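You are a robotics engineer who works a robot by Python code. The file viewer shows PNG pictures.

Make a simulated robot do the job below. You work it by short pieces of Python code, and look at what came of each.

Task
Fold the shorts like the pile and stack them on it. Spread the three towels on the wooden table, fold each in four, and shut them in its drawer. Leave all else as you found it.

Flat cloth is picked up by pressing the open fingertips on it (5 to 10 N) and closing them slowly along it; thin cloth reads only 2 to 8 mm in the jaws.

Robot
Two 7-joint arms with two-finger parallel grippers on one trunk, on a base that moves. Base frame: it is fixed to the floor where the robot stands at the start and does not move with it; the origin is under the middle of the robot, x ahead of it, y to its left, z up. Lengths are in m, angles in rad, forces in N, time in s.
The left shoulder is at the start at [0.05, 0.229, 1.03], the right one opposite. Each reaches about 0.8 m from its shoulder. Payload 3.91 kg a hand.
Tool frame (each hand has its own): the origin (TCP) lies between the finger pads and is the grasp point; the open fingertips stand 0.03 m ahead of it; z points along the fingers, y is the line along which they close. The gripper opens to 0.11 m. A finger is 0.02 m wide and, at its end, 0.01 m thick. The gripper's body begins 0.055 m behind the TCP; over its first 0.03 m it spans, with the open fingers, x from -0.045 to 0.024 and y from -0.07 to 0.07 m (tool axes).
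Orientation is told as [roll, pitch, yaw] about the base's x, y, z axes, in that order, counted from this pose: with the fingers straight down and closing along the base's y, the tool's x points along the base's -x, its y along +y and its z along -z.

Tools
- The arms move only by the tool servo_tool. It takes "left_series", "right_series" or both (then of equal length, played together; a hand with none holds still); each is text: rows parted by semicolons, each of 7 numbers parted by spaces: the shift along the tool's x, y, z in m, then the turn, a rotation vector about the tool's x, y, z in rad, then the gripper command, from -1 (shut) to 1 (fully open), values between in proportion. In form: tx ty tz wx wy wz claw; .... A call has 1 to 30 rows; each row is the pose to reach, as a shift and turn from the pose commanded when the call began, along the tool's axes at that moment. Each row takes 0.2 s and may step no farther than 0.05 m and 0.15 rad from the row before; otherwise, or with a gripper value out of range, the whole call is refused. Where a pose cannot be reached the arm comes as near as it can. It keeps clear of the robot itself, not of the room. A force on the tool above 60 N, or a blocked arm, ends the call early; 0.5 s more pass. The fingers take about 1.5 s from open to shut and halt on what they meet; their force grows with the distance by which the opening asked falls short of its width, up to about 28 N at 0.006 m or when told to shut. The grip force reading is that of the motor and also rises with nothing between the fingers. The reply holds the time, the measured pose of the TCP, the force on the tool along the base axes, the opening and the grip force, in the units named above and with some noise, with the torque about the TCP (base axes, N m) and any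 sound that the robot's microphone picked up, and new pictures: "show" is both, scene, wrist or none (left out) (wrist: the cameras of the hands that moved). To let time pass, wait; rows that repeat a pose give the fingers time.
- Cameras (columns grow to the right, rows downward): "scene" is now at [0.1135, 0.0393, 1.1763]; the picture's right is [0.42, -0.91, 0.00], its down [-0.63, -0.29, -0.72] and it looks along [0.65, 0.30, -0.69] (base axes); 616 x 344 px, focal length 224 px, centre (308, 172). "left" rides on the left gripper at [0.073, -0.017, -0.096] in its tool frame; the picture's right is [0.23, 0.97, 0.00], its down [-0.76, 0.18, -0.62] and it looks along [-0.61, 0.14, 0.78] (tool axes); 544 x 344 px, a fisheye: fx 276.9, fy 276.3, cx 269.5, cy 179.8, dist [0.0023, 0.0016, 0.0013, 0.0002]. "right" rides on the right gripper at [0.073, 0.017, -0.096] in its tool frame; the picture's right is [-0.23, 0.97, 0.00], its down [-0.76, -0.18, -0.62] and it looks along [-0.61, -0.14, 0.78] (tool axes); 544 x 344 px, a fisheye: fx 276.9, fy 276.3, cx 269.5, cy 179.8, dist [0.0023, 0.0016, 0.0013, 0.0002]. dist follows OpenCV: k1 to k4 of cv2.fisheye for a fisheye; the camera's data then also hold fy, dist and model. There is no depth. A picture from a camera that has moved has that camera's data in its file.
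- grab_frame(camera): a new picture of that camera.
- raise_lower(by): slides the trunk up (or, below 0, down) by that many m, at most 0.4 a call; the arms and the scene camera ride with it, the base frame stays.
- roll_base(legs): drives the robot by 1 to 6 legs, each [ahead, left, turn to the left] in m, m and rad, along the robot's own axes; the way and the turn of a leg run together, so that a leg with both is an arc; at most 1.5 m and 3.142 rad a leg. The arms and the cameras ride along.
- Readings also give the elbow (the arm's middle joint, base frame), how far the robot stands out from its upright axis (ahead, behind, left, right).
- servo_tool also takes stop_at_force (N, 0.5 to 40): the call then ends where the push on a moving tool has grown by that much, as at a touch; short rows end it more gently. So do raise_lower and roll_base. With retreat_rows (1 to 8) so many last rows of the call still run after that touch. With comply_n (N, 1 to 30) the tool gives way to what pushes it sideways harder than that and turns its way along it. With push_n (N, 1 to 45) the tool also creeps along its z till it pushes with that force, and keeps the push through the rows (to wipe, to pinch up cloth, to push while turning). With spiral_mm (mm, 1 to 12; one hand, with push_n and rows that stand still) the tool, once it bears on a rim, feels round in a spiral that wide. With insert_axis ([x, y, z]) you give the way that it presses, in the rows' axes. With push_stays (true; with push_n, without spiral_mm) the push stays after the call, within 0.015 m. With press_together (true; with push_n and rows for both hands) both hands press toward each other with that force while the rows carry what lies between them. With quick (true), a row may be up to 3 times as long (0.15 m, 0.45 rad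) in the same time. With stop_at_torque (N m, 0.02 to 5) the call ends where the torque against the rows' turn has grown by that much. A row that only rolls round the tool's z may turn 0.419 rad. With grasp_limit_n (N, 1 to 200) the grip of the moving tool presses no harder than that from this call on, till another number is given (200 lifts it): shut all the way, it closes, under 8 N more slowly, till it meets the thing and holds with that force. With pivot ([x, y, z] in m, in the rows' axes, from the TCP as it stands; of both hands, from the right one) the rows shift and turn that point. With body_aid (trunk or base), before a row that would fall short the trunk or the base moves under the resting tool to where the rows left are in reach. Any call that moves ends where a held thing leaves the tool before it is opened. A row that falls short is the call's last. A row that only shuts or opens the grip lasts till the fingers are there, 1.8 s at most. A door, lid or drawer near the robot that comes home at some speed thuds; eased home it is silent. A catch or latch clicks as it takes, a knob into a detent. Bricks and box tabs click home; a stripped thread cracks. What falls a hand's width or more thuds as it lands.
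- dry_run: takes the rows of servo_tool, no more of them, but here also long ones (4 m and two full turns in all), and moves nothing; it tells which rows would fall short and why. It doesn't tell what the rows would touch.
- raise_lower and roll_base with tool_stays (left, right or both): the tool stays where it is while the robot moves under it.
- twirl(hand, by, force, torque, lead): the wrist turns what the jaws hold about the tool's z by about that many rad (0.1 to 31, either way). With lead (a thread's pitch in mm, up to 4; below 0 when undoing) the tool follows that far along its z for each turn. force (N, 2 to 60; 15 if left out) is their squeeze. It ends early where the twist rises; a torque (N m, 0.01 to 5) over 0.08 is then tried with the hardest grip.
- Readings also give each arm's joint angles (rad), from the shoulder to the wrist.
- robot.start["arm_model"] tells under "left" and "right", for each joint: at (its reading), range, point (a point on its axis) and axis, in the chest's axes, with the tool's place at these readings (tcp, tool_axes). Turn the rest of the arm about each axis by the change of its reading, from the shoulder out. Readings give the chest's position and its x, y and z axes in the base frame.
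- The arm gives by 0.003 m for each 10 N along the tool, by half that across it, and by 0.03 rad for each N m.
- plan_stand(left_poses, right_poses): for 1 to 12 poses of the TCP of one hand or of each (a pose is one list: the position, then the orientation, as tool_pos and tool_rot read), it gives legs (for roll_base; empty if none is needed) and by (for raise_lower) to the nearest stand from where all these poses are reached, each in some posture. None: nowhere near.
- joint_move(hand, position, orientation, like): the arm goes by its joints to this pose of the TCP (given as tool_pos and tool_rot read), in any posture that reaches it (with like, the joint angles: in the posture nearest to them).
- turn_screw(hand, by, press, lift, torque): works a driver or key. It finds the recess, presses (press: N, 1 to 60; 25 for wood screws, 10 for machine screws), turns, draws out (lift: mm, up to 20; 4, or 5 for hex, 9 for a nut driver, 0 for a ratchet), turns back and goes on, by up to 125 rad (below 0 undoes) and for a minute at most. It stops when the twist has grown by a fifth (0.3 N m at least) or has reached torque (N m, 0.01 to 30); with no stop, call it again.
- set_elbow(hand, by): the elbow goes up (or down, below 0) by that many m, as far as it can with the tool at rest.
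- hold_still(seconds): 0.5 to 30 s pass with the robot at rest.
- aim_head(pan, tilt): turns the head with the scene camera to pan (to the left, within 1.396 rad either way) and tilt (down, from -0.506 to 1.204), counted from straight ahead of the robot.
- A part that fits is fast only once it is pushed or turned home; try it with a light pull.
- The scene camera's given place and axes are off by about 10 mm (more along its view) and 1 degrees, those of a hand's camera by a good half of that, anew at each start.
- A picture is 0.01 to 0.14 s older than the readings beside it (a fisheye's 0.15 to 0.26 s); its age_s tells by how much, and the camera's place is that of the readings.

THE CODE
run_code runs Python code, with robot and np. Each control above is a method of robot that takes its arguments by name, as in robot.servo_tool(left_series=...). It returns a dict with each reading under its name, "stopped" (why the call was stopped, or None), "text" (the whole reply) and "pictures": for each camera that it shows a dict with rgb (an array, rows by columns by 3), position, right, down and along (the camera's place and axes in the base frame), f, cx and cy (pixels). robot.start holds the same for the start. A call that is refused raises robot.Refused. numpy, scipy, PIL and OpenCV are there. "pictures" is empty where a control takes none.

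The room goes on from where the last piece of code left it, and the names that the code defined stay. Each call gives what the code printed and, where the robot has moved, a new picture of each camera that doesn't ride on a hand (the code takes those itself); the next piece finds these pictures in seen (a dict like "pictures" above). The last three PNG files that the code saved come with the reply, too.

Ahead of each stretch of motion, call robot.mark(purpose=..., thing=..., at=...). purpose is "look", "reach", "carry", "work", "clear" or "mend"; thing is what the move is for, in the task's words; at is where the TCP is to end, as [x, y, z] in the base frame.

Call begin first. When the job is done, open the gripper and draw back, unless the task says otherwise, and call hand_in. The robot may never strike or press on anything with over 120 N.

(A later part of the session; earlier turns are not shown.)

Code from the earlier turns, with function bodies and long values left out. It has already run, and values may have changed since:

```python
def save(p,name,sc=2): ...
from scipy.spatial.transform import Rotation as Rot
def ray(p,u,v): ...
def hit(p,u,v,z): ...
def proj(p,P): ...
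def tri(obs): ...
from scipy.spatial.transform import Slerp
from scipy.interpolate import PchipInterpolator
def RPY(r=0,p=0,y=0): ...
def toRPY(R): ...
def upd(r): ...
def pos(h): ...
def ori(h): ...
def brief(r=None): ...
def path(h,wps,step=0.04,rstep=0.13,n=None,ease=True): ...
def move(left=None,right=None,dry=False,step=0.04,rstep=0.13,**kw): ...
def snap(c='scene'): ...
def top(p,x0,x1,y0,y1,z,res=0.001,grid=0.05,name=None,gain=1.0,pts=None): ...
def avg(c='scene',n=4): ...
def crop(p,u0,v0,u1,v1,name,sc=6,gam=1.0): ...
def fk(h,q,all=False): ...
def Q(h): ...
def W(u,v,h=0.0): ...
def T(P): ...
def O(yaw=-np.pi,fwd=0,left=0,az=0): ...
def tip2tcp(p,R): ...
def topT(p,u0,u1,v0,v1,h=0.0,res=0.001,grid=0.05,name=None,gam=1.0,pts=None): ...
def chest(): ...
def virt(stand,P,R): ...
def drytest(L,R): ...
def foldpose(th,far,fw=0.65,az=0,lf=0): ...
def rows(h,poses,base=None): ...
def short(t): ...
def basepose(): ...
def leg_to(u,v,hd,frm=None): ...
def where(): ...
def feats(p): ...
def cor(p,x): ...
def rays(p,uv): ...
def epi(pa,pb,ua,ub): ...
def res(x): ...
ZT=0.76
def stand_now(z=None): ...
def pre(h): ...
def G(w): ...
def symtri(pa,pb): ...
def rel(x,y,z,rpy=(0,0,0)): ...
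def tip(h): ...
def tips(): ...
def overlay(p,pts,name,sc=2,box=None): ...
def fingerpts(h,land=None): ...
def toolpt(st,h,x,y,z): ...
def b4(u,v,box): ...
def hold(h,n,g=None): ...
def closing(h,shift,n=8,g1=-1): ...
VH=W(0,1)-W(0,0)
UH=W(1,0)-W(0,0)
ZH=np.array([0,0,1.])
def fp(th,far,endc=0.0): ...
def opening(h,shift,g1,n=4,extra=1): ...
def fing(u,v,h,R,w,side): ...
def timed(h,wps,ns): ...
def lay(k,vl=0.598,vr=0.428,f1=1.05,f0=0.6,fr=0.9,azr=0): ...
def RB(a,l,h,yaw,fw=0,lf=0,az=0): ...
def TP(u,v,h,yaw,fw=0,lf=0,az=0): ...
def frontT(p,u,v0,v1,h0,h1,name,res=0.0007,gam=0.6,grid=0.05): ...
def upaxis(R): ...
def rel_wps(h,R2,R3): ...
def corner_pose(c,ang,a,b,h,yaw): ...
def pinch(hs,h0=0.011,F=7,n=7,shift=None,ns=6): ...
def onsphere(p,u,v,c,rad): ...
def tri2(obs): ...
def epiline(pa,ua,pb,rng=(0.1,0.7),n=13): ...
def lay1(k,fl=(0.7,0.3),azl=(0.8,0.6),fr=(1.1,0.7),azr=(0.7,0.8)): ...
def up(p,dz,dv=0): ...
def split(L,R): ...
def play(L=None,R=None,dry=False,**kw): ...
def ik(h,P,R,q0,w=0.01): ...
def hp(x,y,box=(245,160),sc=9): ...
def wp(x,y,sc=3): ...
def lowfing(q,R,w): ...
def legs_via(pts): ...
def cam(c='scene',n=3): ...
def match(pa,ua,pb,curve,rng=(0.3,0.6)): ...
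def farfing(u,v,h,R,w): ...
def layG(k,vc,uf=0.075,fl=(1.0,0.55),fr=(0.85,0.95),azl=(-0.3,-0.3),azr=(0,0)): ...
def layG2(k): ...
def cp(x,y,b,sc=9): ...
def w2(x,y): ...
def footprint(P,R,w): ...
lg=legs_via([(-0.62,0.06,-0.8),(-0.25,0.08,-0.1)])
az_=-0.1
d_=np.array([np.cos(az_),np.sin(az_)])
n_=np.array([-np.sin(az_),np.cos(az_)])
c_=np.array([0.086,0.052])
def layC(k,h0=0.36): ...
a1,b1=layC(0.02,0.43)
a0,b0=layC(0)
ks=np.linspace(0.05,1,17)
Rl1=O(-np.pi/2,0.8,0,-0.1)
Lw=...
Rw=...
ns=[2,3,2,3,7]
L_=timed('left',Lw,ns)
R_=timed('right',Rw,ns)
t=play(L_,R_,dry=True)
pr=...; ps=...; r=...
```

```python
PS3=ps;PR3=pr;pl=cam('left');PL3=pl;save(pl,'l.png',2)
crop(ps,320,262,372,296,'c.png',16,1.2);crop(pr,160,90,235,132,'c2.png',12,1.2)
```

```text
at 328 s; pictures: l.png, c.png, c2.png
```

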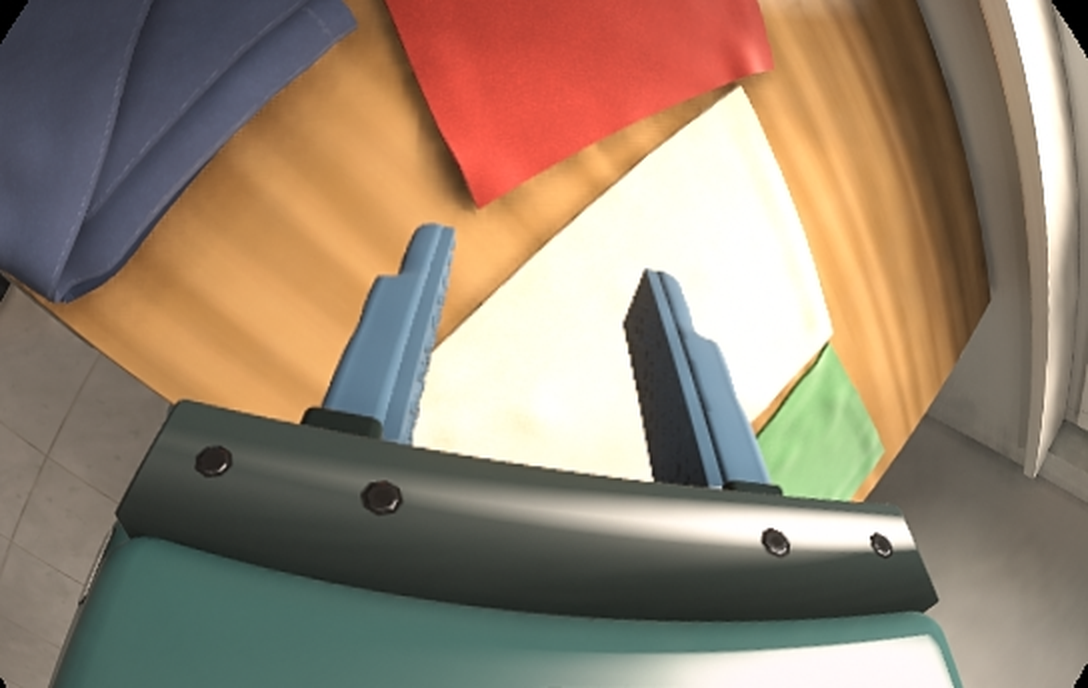

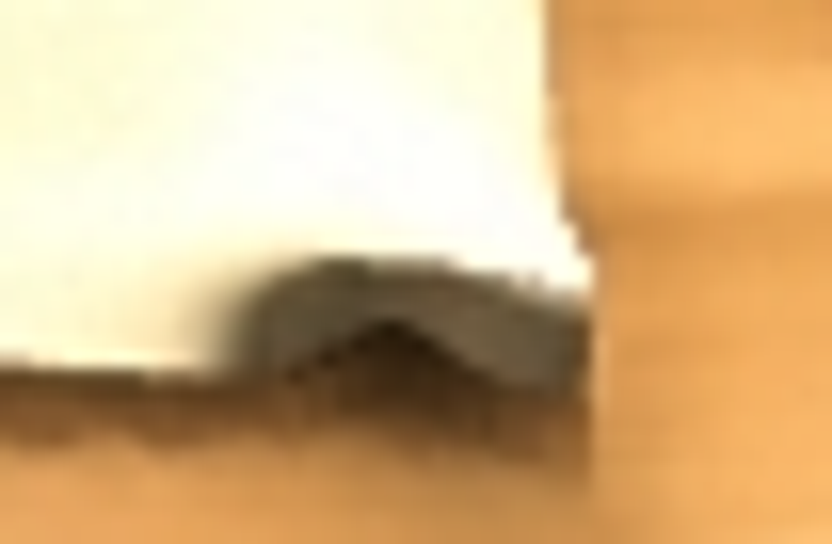

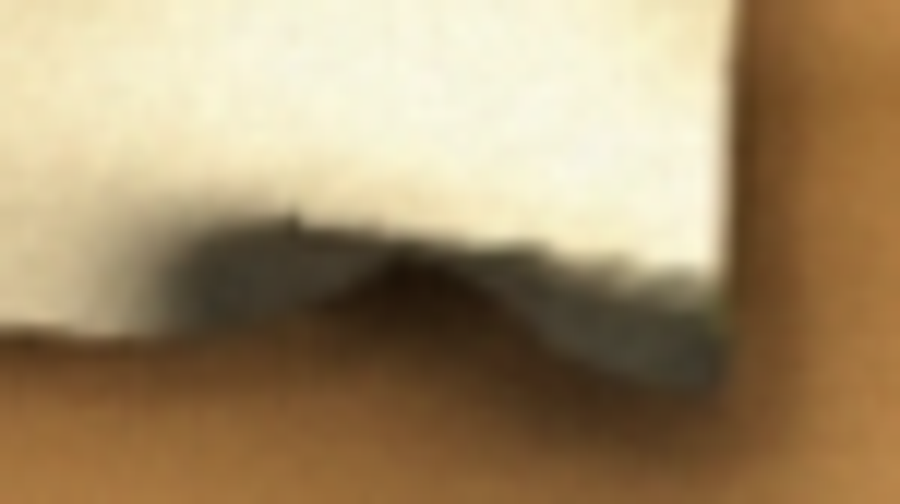

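```python
print('notch',tri2([(ps,320+392/16-.5,262+320/16-.5),(pr,160+405/12-.5,90+255/12-.5)]))
print('crest',tri2([(ps,320+330/16-.5,262+262/16-.5),(pr,160+290/12-.5,90+225/12-.5)]))
print('corner',tri2([(ps,320+588/16-.5,262+395/16-.5),(pr,160+722/12-.5,90+390/12-.5)]))
print('NL',tri2([(ps,252,286.5),(pr,51.5,121.5)]),T(hit(pr,51.5,121.5,ZT+0.003)),T(hit(ps,252,286.5,ZT+0.003)))
print('FL',tri2([(ps,269.5,175.5),(pl,369.5,42.5)]),T(hit(pl,369.5,42.5,ZT+0.003)),T(hit(ps,269.5,175.5,ZT+0.003)))
print('FR',tri2([(ps,347,177.5),(pl,416,167.5)]),T(hit(pl,416,167.5,ZT+0.003)),T(hit(ps,347,177.5,ZT+0.003)))
print('red near',tri2([(ps,243.5,229.5),(pl,239,104)]),'red far',tri2([(ps,274.5,168.5),(pl,386.5,34)]))
topT(pl,0.0,0.65,-0.3,0.4,h=0.003,name='t.png',gam=1.5);topT(pr,0.0,0.4,-0.45,0.3,h=0.003,name='t2.png',gam=1.0)
```

```text
notch (array([ 0.066, -0.034,  0.006]), [[-0.7, -0.7], [1.3, 1.4]])
crest (array([ 0.071, -0.026,  0.014]), [[-0.3, -0.3], [0.5, 0.6]])
corner (array([ 0.052, -0.061,  0.005]), [[-0.5, -0.4], [0.9, 0.8]])
NL (array([0.075, 0.185, 0.005]), [[-0.3, -0.9], [1.0, 1.1]]) [0.077 0.189 0.003] [0.074 0.184 0.003]
FL (array([0.42 , 0.153, 0.011]), [[-0.1, 1.0], [2.2, -0.7]]) [0.423 0.15  0.003] [0.433 0.154 0.003]
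FR (array([ 0.396, -0.113, -0.002]), [[-0.0, 0.9], [1.5, -0.3]]) [ 0.389 -0.102  0.003] [ 0.396 -0.112  0.003]
red near (array([0.224, 0.22 , 0.01 ]), [[-0.0, 0.1], [0.1, -0.0]]) red far (array([0.465, 0.138, 0.001]), [[0.0, 0.5], [1.0, -0.4]])
at 328 s; pictures: t.png, t2.png
```

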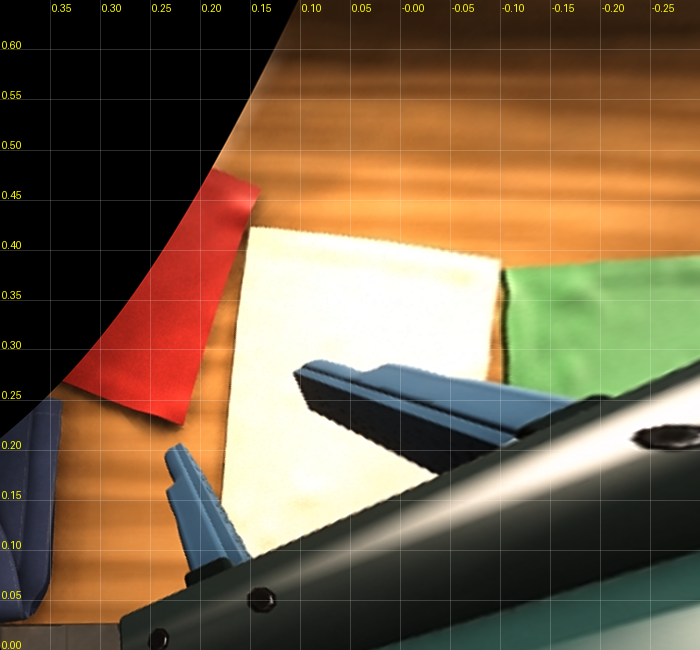

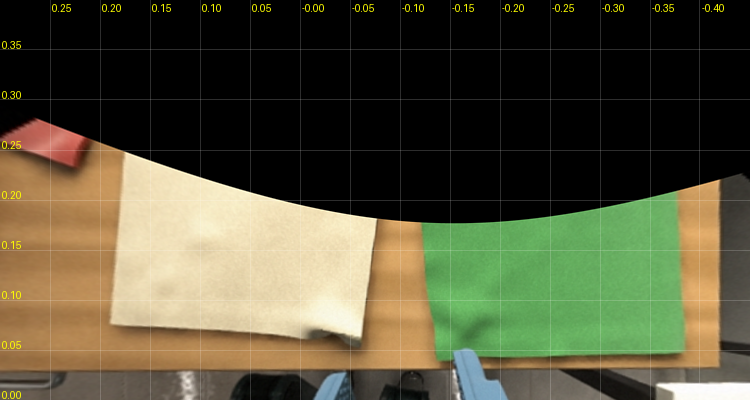

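```python
def tiltR(R,n,ang):
    """lean the fingers to the side that trails when laying along table direction n"""
    nb=n[0]*UH+n[1]*VH;a=np.cross(ZH,nb);return Rot.from_rotvec(a*ang).as_matrix()@R
def laypose(c,R,n,s,h,ang):
    Rt=tiltR(R,n,ang);p=np.asarray(c)+np.asarray(n)*s;return tip2tcp(W(p[0],p[1],h),Rt),Rt
az_=-0.106;n_=np.array([-np.sin(az_),np.cos(az_)])
cL=np.array([0.365,0.028]);cR=np.array([0.107,0.055])
RLp=O(-np.pi,0.35,0,az_);RRp=O(-np.pi,0.0,0,az_)
seqL=[laypose(cL,RLp,n_,s,h,a) for s,h,a in[(0,0.06,0),(0,0.005,0),(-0.06,0.125,0.1),(0,0.07,0.5),(0.06,0.018,0.8),(0.11,0.05,0.8)]]
seqR=[laypose(cR,RRp,n_,s,h,a) for s,h,a in[(0,0.06,0),(0,0.005,0),(-0.06,0.125,0.1),(0,0.07,0.5),(0.06,0.018,0.8),(0.11,0.05,0.8)]]
print(short(drytest([(*x,0) for x in seqL],[(*x,0) for x in seqR])))
for hh,S_ in (('left',seqL),('right',seqR)):
    q=Q(hh)
    for P_,Rm in S_:
        q,e=ik(hh,P_,Rm,q);print(hh,round(e,3),np.round(q,2))
```

```text
right hand would fall short: row 5, 6 (row 5: joint 2 at its end (1 is at the shoulder); short by 0.037 m and 0.122 rad; no clear posture reaches the 
left 0.0 [ 1.41  0.04 -1.92  0.94  1.32 -0.99 -2.08]
left 0.0 [ 1.29 -0.03 -1.94  0.77  1.3  -0.9  -2.14]
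left 0.0 [ 1.49 -0.02 -1.83  0.94  1.39 -1.05 -2.07]
left 0.0 [ 1.28  0.33 -1.69  1.13  1.49 -0.66 -2.27]
left 0.0 [ 0.91  0.42 -1.22  0.93  1.85 -0.67 -3.  ]
left 0.0 [ 0.94  0.56 -1.2   1.03  1.88 -0.74 -3.  ]
right 0.0 [ 0.9   0.21 -1.35  1.75  0.93 -1.72 -1.73]
right 0.0 [ 0.84  0.21 -1.41  1.64  0.85 -1.6  -1.78]
right 0.0 [ 1.    0.33 -1.28  1.93  1.07 -1.92 -1.69]
right 0.0 [ 1.08 -0.11 -1.6   1.37  1.06 -2.01 -1.64]
right 0.043 [ 0.98 -0.4  -1.73  0.87  0.94 -2.01 -1.77]
right 0.08 [ 1.07 -0.4  -1.73  0.97  1.05 -2.01 -1.7 ]
at 328 s; pictures: scene
```

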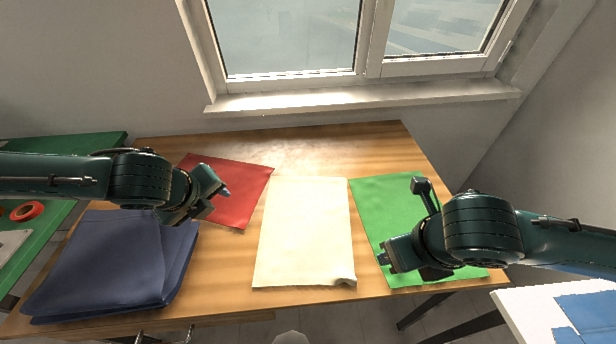

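```python
def pairpose(cen,rot,h,ang,offs,Rp):
    """hands keep their places on the fold line; the pair stands at cen, turned by rot, and leans by ang for laying along n0 (turned too)"""
    Rz=Rot.from_euler('z',rot).as_matrix();out=[]
    for o,R in zip(offs[:2],Rp):
        p=np.asarray(cen)+Rz[:2,:2]@o;Rt=tiltR(Rz@R,Rz[:2,:2]@offs[2],ang);out.append((tip2tcp(W(p[0],p[1],h),Rt),Rt))
    return out
def simq(hh,S_):
    q=Q(hh);o=[]
    for x in S_:
        q,e=ik(hh,x[0],x[1],q);o.append((round(float(e),3),np.round(q,2).tolist()))
    return o
RLp=O(-np.pi,0.33,0,az_);RRp=O(0,0.1,0,az_);cen=(cL+cR)/2;offs=[cL-cen,cR-cen,n_];rot=np.pi/2-az_
key=[(cen,0,0.06,0),(cen,0,0.005,0),(cen,0,0.12,0),((0.22,0.06),rot/2,0.15,0),((0.205,0.08),rot,0.125,0.1),((0.145,0.08),rot,0.07,0.5),((0.085,0.08),rot,0.018,0.8),((0.04,0.08),rot,0.05,0.8)]
sq=[pairpose(*k,offs,(RLp,RRp)) for k in key]
midR=TP(0.08,-0.03,0.12,np.pi/2,0.2,0,0)
print(short(drytest([(*sq[0][0],0)]+[(*x[0],0) for x in sq],[(*midR,0)]+[(*x[1],0) for x in sq])))
for l in simq('left',[x[0] for x in sq]):print(l)
for l in simq('right',[midR]+[x[1] for x in sq]):print(l)
```

```text
left hand would fall short: row 9 (row 9: the arm would meet the robot's body; short by 0.008 m and 0.0 rad; no clear posture reaches the last pose fr
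(0.0, [1.4, 0.04, -1.9, 0.92, 1.34, -1.01, -2.11])
(0.0, [1.28, -0.04, -1.92, 0.74, 1.32, -0.92, -2.18])
(0.0, [1.51, 0.09, -1.86, 1.03, 1.38, -1.1, -2.1])
(0.0, [1.63, 0.34, -1.9, 1.42, 1.36, -1.38, -1.18])
(0.0, [1.59, 0.54, -1.93, 1.81, 1.35, -1.54, -0.14])
(0.0, [1.4, 0.5, -2.09, 2.14, 0.75, -1.65, 0.44])
(0.0, [1.13, 0.33, -2.3, 2.12, 0.33, -1.94, 0.82])
(0.0, [1.27, 0.1, -2.46, 2.26, 0.61, -2.01, 1.17])
(0.0, [0.61, 0.41, -1.01, 2.22, 0.64, -2.01, -0.4])
(0.0, [0.4, -0.01, -0.87, 1.81, 0.24, -2.01, 0.96])
(0.0, [0.34, 0.02, -0.9, 1.71, 0.21, -1.84, 0.95])
(0.0, [0.77, 0.13, -1.11, 1.9, 0.73, -2.01, 1.35])
(0.0, [0.88, 0.44, -1.04, 2.03, 1.01, -1.89, 0.46])
(0.0, [1.0, 0.48, -1.13, 1.73, 1.06, -1.64, -0.59])
(0.0, [0.71, 0.67, -1.28, 2.15, 0.43, -1.41, -0.34])
(0.0, [0.42, 0.74, -1.49, 2.18, -0.32, -1.26, -0.09])
(0.0, [0.36, 0.78, -1.53, 2.36, -0.4, -1.4, -0.1])
at 328 s; pictures: scene
```

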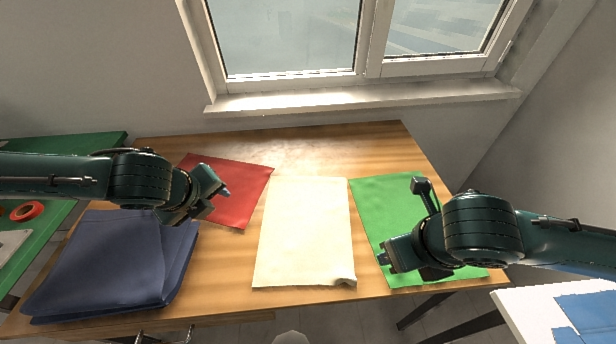

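```python
RLp=O(-np.pi,0.3,0,az_);RRp=O(0,0.2,0,az_)
key=[(cen,0,0.05,0),(cen,0,0.005,0),(cen,0,0.12,0),((0.23,0.06),rot/2,0.15,0),((0.225,0.08),rot,0.125,0.1),((0.165,0.08),rot,0.07,0.45),((0.105,0.08),rot,0.018,0.72),((0.07,0.08),rot,0.055,0.72)]
sq=[pairpose(*k,offs,(RLp,RRp)) for k in key]
print(short(drytest([(*sq[0][0],0)]+[(*x[0],0) for x in sq],[(*midR,0)]+[(*x[1],0) for x in sq])))
Lw=[(*TP(0.31,0.1,0.13,-2.9,0.38,0,az_),G(0.05)),(*sq[0][0],G(0.05))]
Rw=[(*TP(0.09,-0.03,0.12,np.pi/2,0.25,0,0),G(0.05)),(*sq[0][1],G(0.05))]
t=move(Lw,Rw,dry=True)
if 'every row' in str(t):
    robot.mark(purpose='reach',thing='cream towel (first fold)',at=Lw[-1][0].tolist())
    r=move(Lw,Rw);brief();tips()
    pl=cam('left');pr=cam('right')
    topT(pl,0.15,0.55,-0.2,0.25,h=0.003,res=0.0006,name='t.png',gam=1.5,pts=[cL]);topT(pr,0.0,0.3,-0.2,0.25,h=0.003,res=0.0006,name='t2.png',gam=1.2,pts=[cR])
```

```text
every row is in reach
dry: every row is in reach
t 334.2 stopped None base [0.312, 0.0549, -0.02] chestz 1.195
  left [0.9208, 0.0569, 0.8371] [-0.004, 0.299, 3.117] F [-1.5, -2.8, -2.2] w 0.0502 gf 0.0 elb [0.6732, 0.2557, 1.139]
  right [0.6649, 0.0637, 0.8391] [0.005, -0.196, -0.028] F [0.0, -0.3, 0.2] w 0.0498 gf 0.0 elb [0.5371, -0.21, 0.9428]
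  >> ["left joints allow a turn about the tool's z of: [0.698, -5.236]", "right joints allow a turn about the tool's z of: [1.571, -5.061]", 'stops so far: 1']
tips L [0.364 0.028 0.048] R [0.106 0.055 0.05 ]
at 334 s; pictures: scene, t.png, t2.png
```

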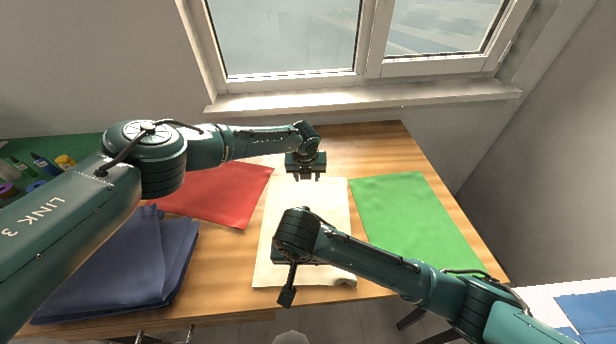

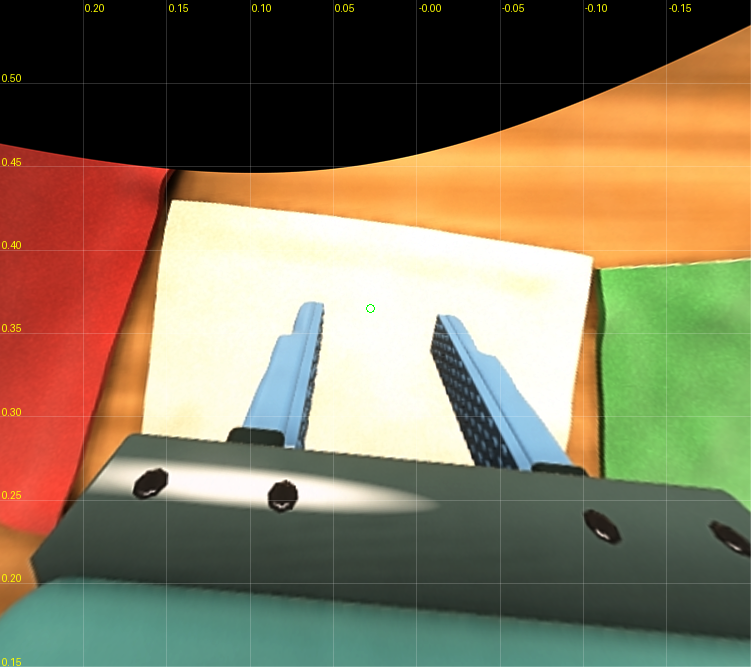

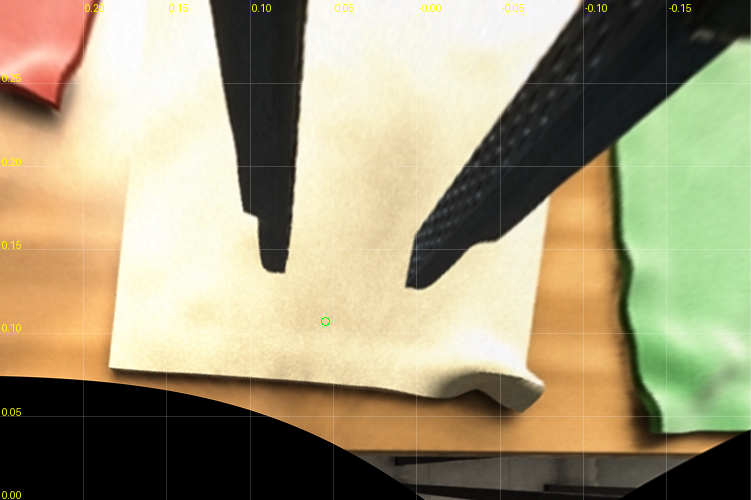

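```python
robot.mark(purpose='work',thing='cream towel (first fold)',at=sq[1][0][0].tolist())
cR=np.array([0.107,0.056]);cen=(cL+cR)/2;offs=[cL-cen,cR-cen,n_]
a,b=pairpose(cen,0,0.012,0,offs,(RLp,RRp))
r=move([(*a,G(0.05))],[(*b,G(0.05))],step=0.025);tips()
r=pinch(['left','right'],h0=0.011,F=7,n=7,ns=5)
ps=cam('scene');save(ps,'s.png',2)
pl=cam('left');pr=cam('right');save(pl,'l.png',2);save(pr,'r.png',2)
```

```text
tips L [0.365 0.028 0.013] R [0.107 0.056 0.012]
t 344.2 stopped None base [0.312, 0.0549, -0.02] chestz 1.1948
  left [0.9263, 0.0561, 0.7948] [0.003, 0.302, 3.113] F [-1.2, -3.2, 6.4] w 0.0063 gf 6.3 elb [0.6609, 0.2319, 1.1029]
  right [0.6668, 0.0647, 0.7962] [-0.005, -0.206, -0.023] F [-0.2, -1.5, 7.9] w 0.0043 gf 28.2 elb [0.5248, -0.2109, 0.9352]
  >> ["left joints allow a turn about the tool's z of: [0.698, -5.236]", "right joints allow a turn about the tool's z of: [1.396, -5.061]", 'stops so far: 1']
tips L [0.369 0.027 0.006] R [0.109 0.056 0.007]
at 344 s; pictures: scene, s.png, l.png, r.png
```

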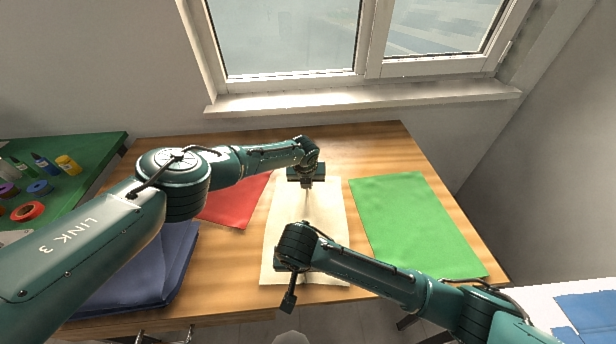

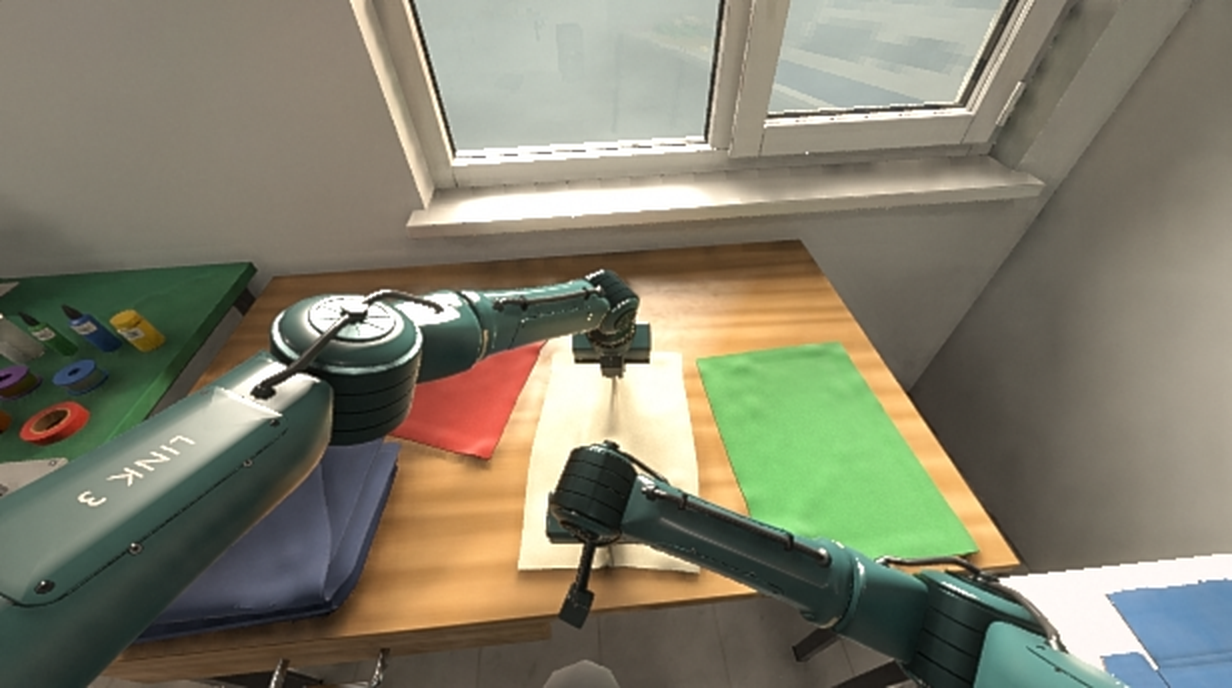

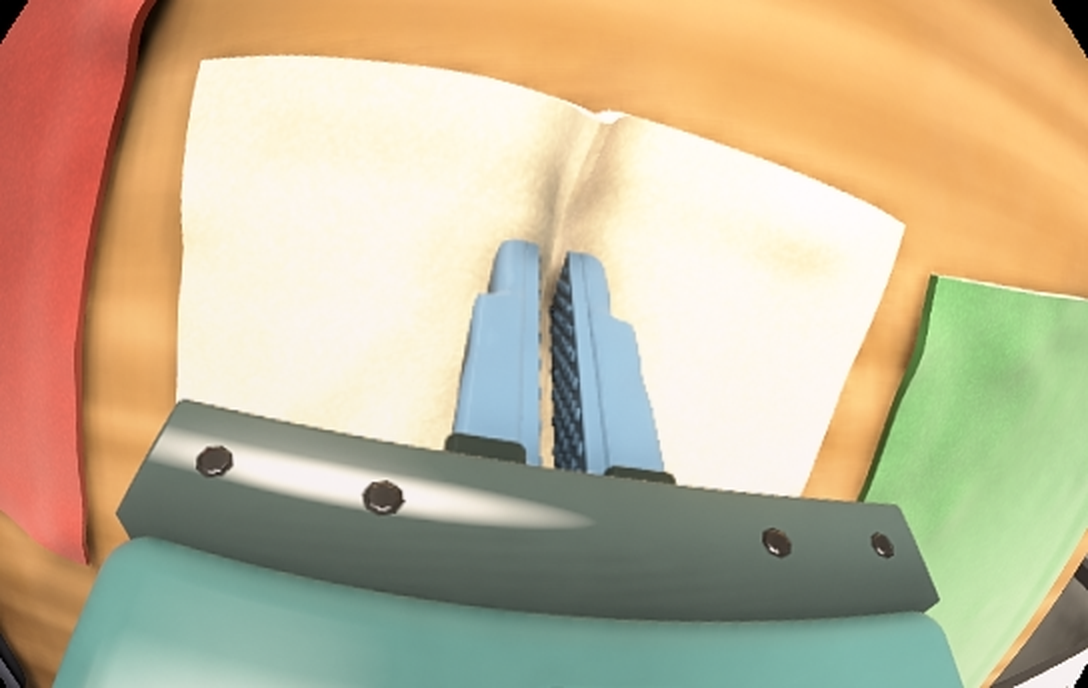

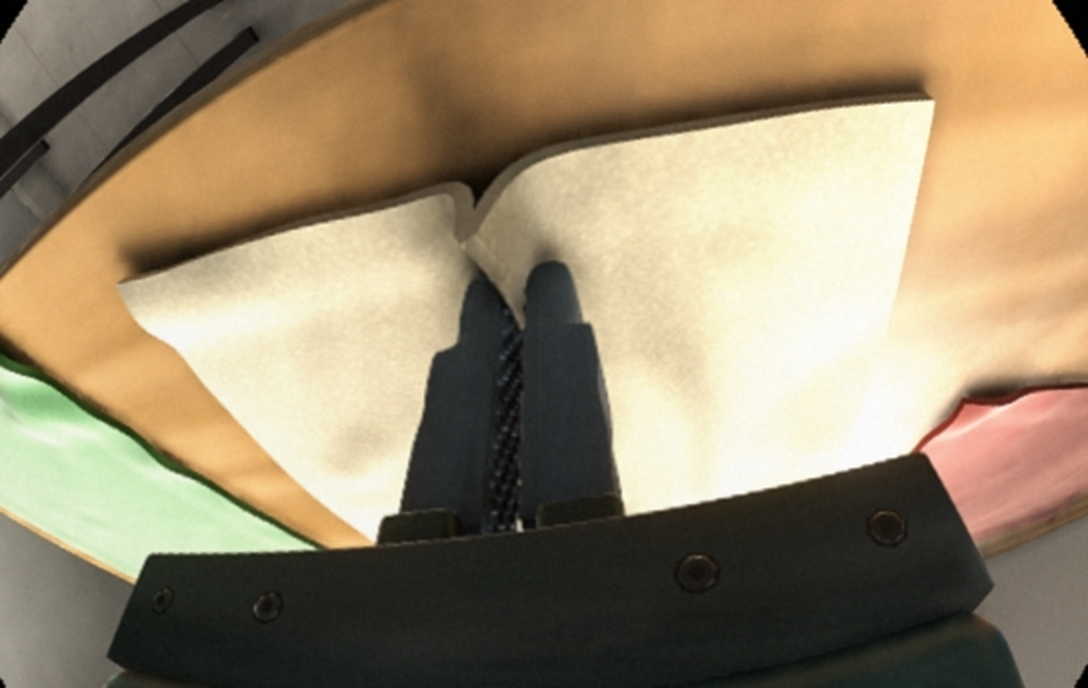

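```python
for nm,p_,pts_ in(('L',pl,[(100.5,30),(452.5,112.5)]),('R',pr,[(467,50),(59.5,142)])):
    X_=[T(hit(p_,*x,ZT+0.003)) for x in pts_];t_=tip('left' if nm=='L' else 'right');print(nm,[round(float((x[:2]-t_[:2])@n_),4) for x in X_])
def curoffs(n):
    a,b=tip('left')[:2],tip('right')[:2];c=(a+b)/2;return c,[a-c,b-c,n],(ori('left'),ori('right'))
cen,offs,Rp=curoffs(n_)
ax_=offs[0]/np.linalg.norm(offs[0]);rot=np.pi/2-np.arctan2(ax_[1],ax_[0]);print(rot)
def pairpath(keys,ns,offs,Rp,g=-1):
    K=np.array([[k[0][0],k[0][1],*k[1:]] for k in keys]);s=np.r_[0,np.cumsum(ns)];X=PchipInterpolator(s,K)(np.arange(1,s[-1]+1))
    S_=[pairpose(x[:2],x[2],x[3],x[4],offs,Rp) for x in X];return [(*x[0],g) for x in S_],[(*x[1],g) for x in S_]
L_,R_=pairpath([(cen,0,0.007,0),(cen,0,0.012,0),(cen,0,0.11,0),((0.232,0.06),rot*0.45,0.155,0),((0.228,0.08),rot,0.14,0.05)],[2,5,7,8],offs,Rp)
t=play(L_,R_,dry=True)
if 'every row' in str(t):
    robot.mark(purpose='work',thing='cream towel (first fold)',at=L_[-1][0].tolist())
    r=play(L_,R_);brief();tips()
    ps=cam('scene');save(ps,'s.png',2)
    pl=cam('left');pr=cam('right');save(pl,'l.png',2);save(pr,'r.png',2)
```

```text
L [0.1079, -0.1127]
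R [0.1083, -0.1134]
1.6827788554685683
dry: every row is in reach
t 349.3 stopped None base [0.312, 0.0549, -0.02] chestz 1.1934
  left [0.7788, 0.2211, 0.9241] [0.052, 0.302, -1.478] F [-0.9, -2.5, -2.1] w 0.0053 gf 4.7 elb [0.6499, 0.411, 1.224]
  right [0.8002, -0.0396, 0.9256] [-0.054, -0.211, 1.67] F [-1.1, 0.7, -0.3] w 0.004 gf 27.9 elb [0.6109, -0.317, 1.0799]
  >> ["left joints allow a turn about the tool's z of: [2.618, -3.316]", "right joints allow a turn about the tool's z of: [4.014, -2.269]", 'stops so far: 1']
tips L [0.228 0.213 0.135] R [ 0.229 -0.051  0.136]
at 351 s; pictures: scene, s.png, l.png, r.png
```

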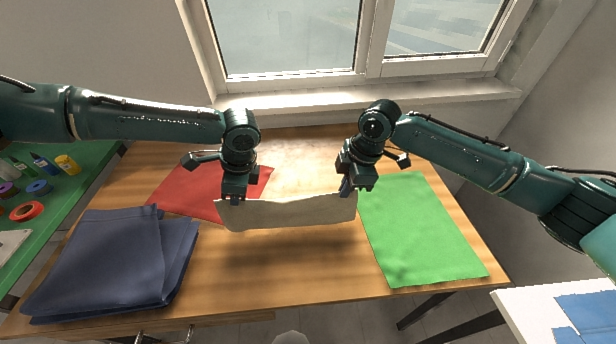

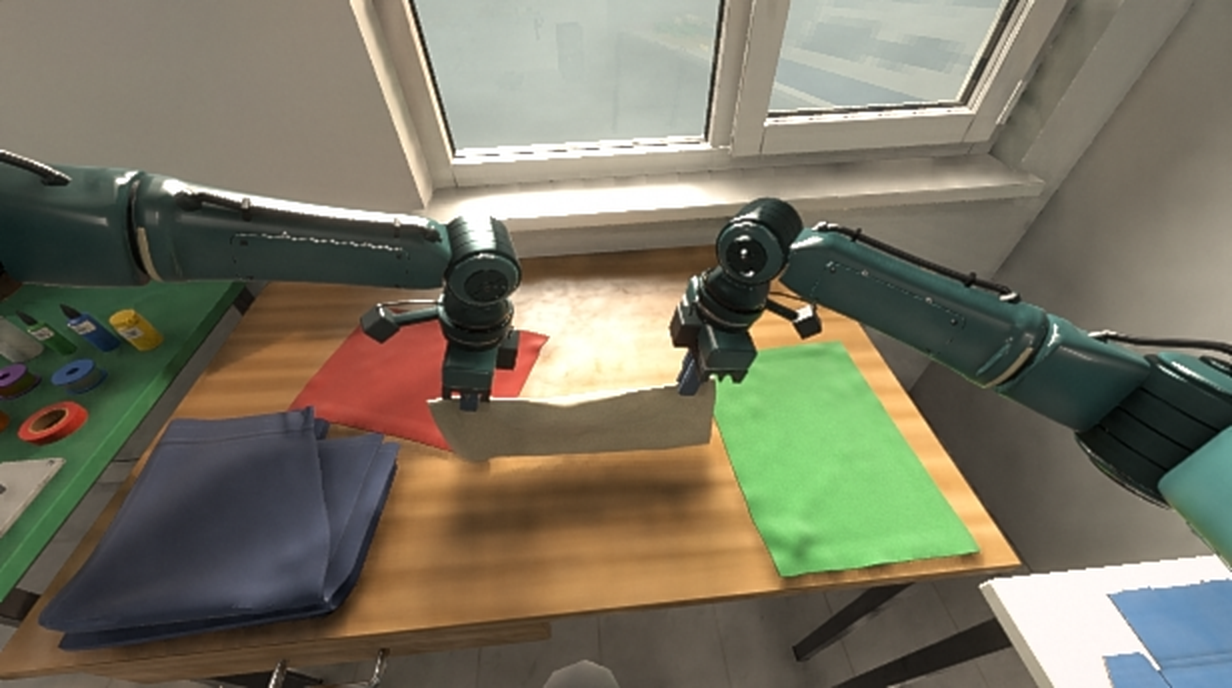

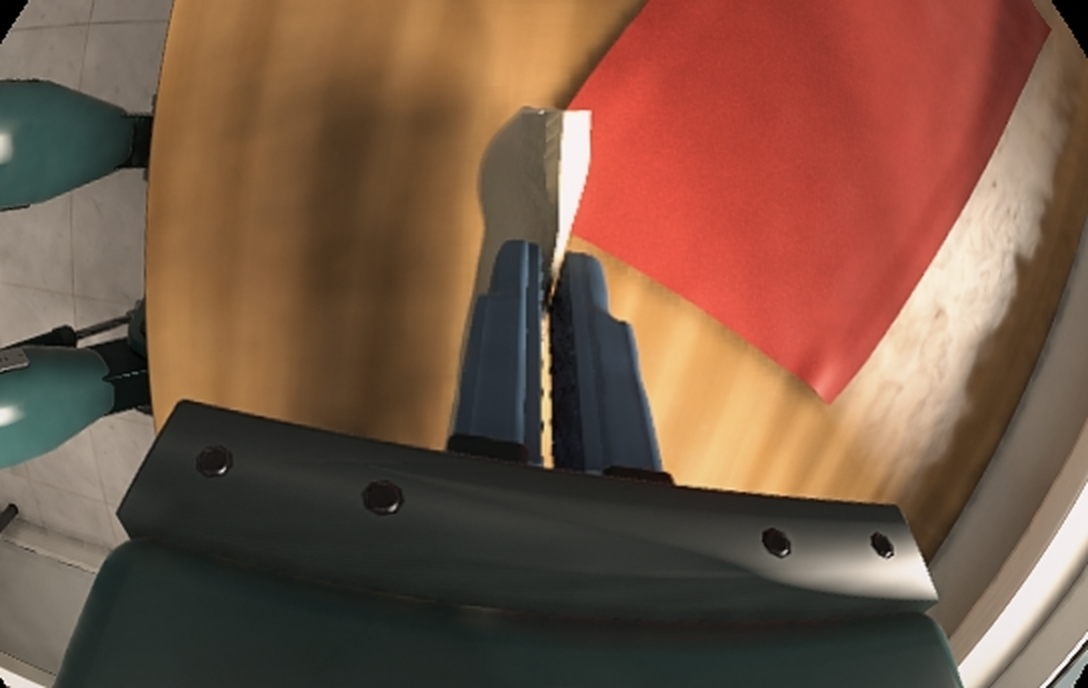

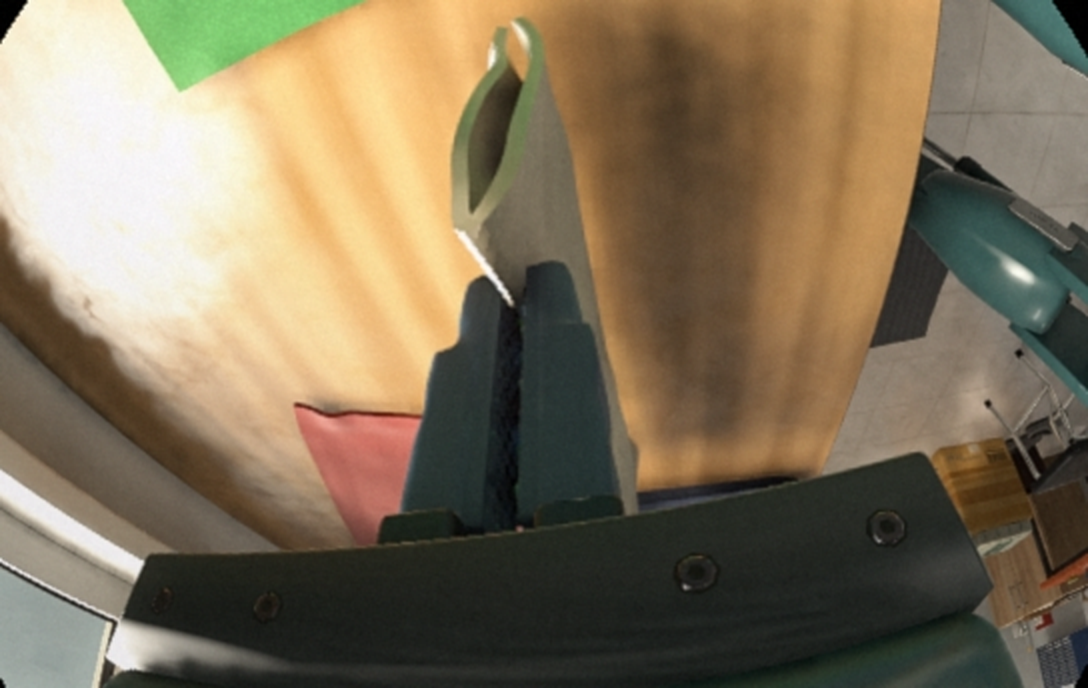

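```python
Lk,Rk=pairpath([((0.228,0.08),rot,0.14,0.05),((0.205,0.08),rot,0.112,0.15),((0.155,0.08),rot,0.062,0.48),((0.104,0.08),rot,0.018,0.75)],[2,4,5],offs,Rp)
def release(x,w=0.026,back=0.028,nb=None):
    """from the last laying pose: open with the lower finger at rest, then slide out backwards"""
    P_,R_,_=x;y=upaxis(R_);z=R_[:,2];b=-np.array([y[0],y[1],0]);b/=np.linalg.norm(b)
    P1=P_+y*(w-0.005)/2;return [(P1,R_,G(w)),(P1,R_,G(w)),(P1+b*back+ZH*0.008,R_,G(w))]
def cont(h,first,wps,ns):
    """rows 'first', then timed waypoints from their end"""
    P=[first[-1][0]]+[w[0] for w in wps];Rs=[first[-1][1]]+[w[1] for w in wps];Gs=[first[-1][2]]+[w[2] for w in wps]
    s=np.r_[0,np.cumsum(ns)];t=np.arange(1,s[-1]+1);pp=PchipInterpolator(s,np.array(P))(t);rr=Slerp(s,Rot.from_matrix(np.array(Rs)))(t)
    return first+[(pp[i],rr[i].as_matrix(),float(np.interp(t[i],s,Gs))) for i in range(len(t))]
Lr=release(Lk[-1]);Rr_=release(Rk[-1])
L_=cont('left',Lk,Lr+[(*TP(0.11,0.2,0.10,-2.0,0.4,0.1,0),G(0.04)),(*TP(0.135,0.13,0.13,-2.7,0.25,0,0),G(0.06))],[2,2,2,4,5])
R_=cont('right',Rk,Rr_+[(*TP(0.09,-0.09,0.10,np.pi/2,0.5,0.2,0),G(0.04)),(*TP(0.11,-0.2,0.17,np.pi/2,0.35,0.1,0),G(0.05))],[2,2,2,4,5])
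t=play(L_,R_,dry=True)
if 'every row' in str(t):
    robot.mark(purpose='work',thing='cream towel (first fold)',at=Lk[-1][0].tolist())
    r=play(L_[:len(Lk)],R_[:len(Rk)]);brief();tips()
    robot.mark(purpose='clear',thing='cream towel (first fold)',at=L_[-1][0].tolist())
    r=play(L_[len(Lk):],R_[len(Rk):]);brief();tips()
    ps=cam('scene');save(ps,'s.png',2)
    pl=cam('left');save(pl,'l.png',2);topT(pl,0.0,0.35,-0.2,0.35,h=0.006,res=0.0006,name='t.png',gam=1.2)
```

```text
dry: every row is in reach
t 353.8 stopped None base [0.312, 0.0549, -0.02] chestz 1.1948
  left [0.6374, 0.2073, 0.7989] [0.778, 0.224, -1.274] F [-0.9, -1.7, -0.4] w 0.0053 gf 4.1 elb [0.6531, 0.3551, 1.092]
  right [0.6559, -0.0512, 0.7998] [-0.761, -0.141, 1.801] F [-0.4, 0.0, 0.4] w 0.004 gf 28.0 elb [0.468, -0.3868, 0.9962]
  >> ["left joints allow a turn about the tool's z of: [4.014, -3.491]", "right joints allow a turn about the tool's z of: [3.491, -3.84]", 'stops so far: 1']
tips L [0.104 0.21  0.018] R [ 0.103 -0.052  0.018]
t 358.1 stopped None base [0.312, 0.055, -0.02] chestz 1.1933
  left [0.6864, 0.1391, 0.9191] [0.108, 0.224, -2.604] F [-1.5, -2.6, -2.2] w 0.0597 gf 0.1 elb [0.6518, 0.39, 1.263]
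  right [0.6845, -0.1954, 0.9578] [-0.349, -0.106, 1.665] F [-0.8, 0.5, -0.4] w 0.0498 gf 0.0 elb [0.4489, -0.467, 1.138]
  >> ["left joints allow a turn about the tool's z of: [2.269, -4.363]", "right joints allow a turn about the tool's z of: [3.665, -2.443]", 'stops so far: 1']
tips L [0.135 0.129 0.13 ] R [ 0.11  -0.201  0.17 ]
at 358 s; pictures: scene, s.png, l.png, t.png
```

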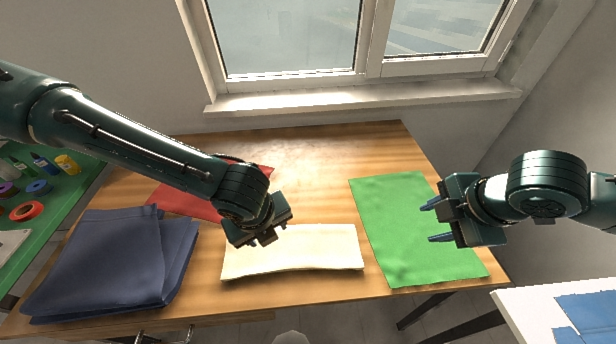

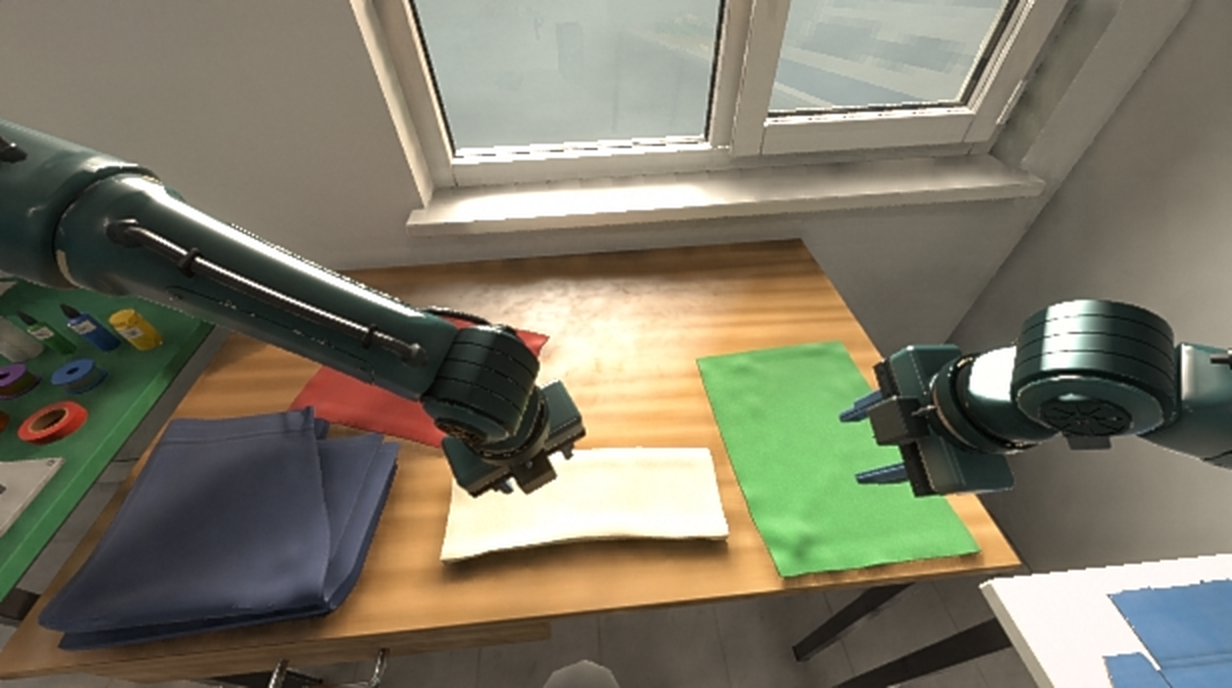

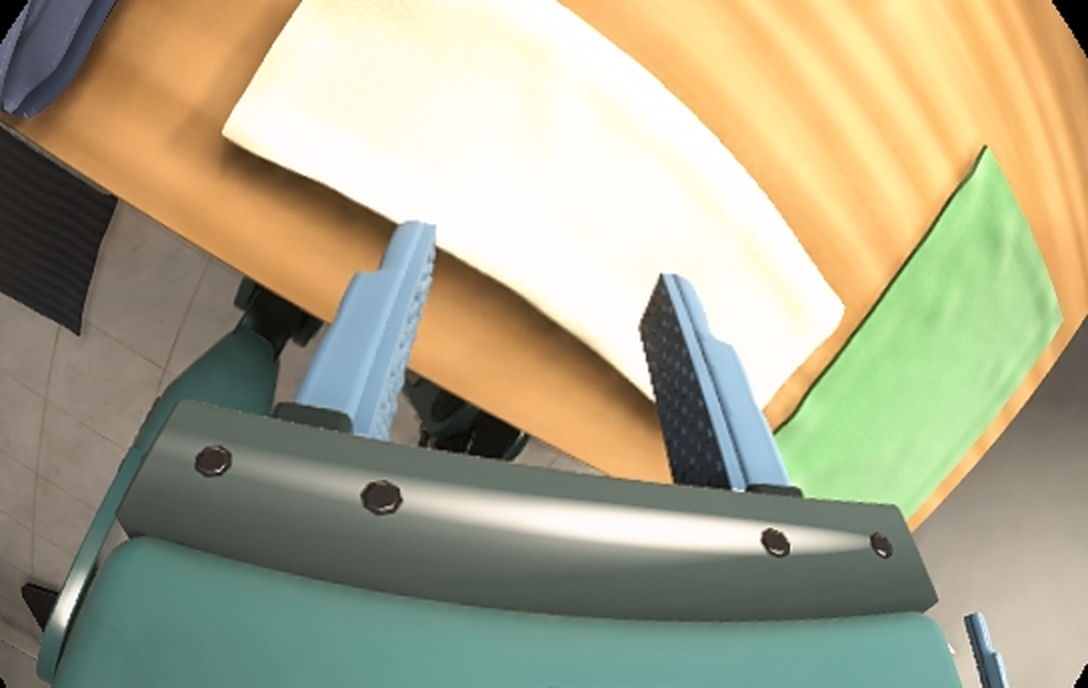

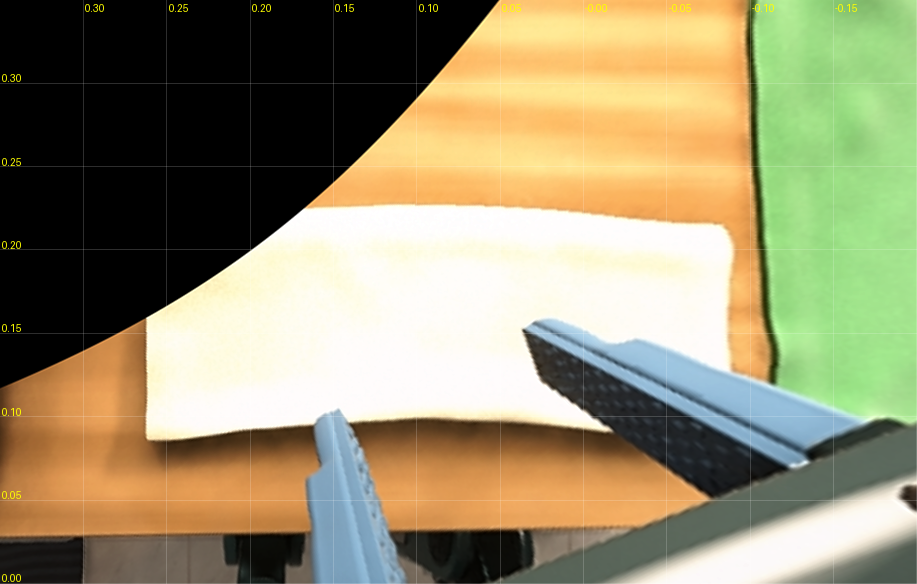

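```python
c2=np.array([0.16,0.085])
Lw=[(*TP(c2[0],c2[1],0.055,-np.pi,0.0,0,0),G(0.06))]
t=move(Lw,dry=True)
if 'every row' in str(t):
    robot.mark(purpose='reach',thing='cream towel (second fold)',at=Lw[-1][0].tolist())
    r=move(Lw);brief();tips()
    pl=cam('left');save(pl,'l.png',2);topT(pl,0.0,0.35,-0.2,0.35,h=0.007,res=0.0006,name='t.png',gam=1.5,pts=[c2])
    ps=cam('scene');topT(ps,0.0,0.35,-0.2,0.35,h=0.007,res=0.0006,name='t2.png',gam=1.5,pts=[c2])
```

```text
dry: every row is in reach
t 359.5 stopped None base [0.312, 0.0549, -0.02] chestz 1.1985
  left [0.7205, 0.0973, 0.8449] [0.0, 0.002, -3.069] F [-1.4, -2.7, -2.6] w 0.0597 gf 0.1 elb [0.674, 0.3398, 1.2059]
  right [0.6843, -0.1953, 0.9578] [-0.349, -0.106, 1.665] F [-1.0, 0.7, -0.1] w 0.0498 gf 0.1 elb [0.449, -0.4671, 1.141]
  >> ["left joints allow a turn about the tool's z of: [1.396, -4.538]", 'stops so far: 1']
tips L [0.159 0.085 0.055] R [ 0.11  -0.201  0.17 ]
at 359 s; pictures: scene, l.png, t.png, t2.png
```

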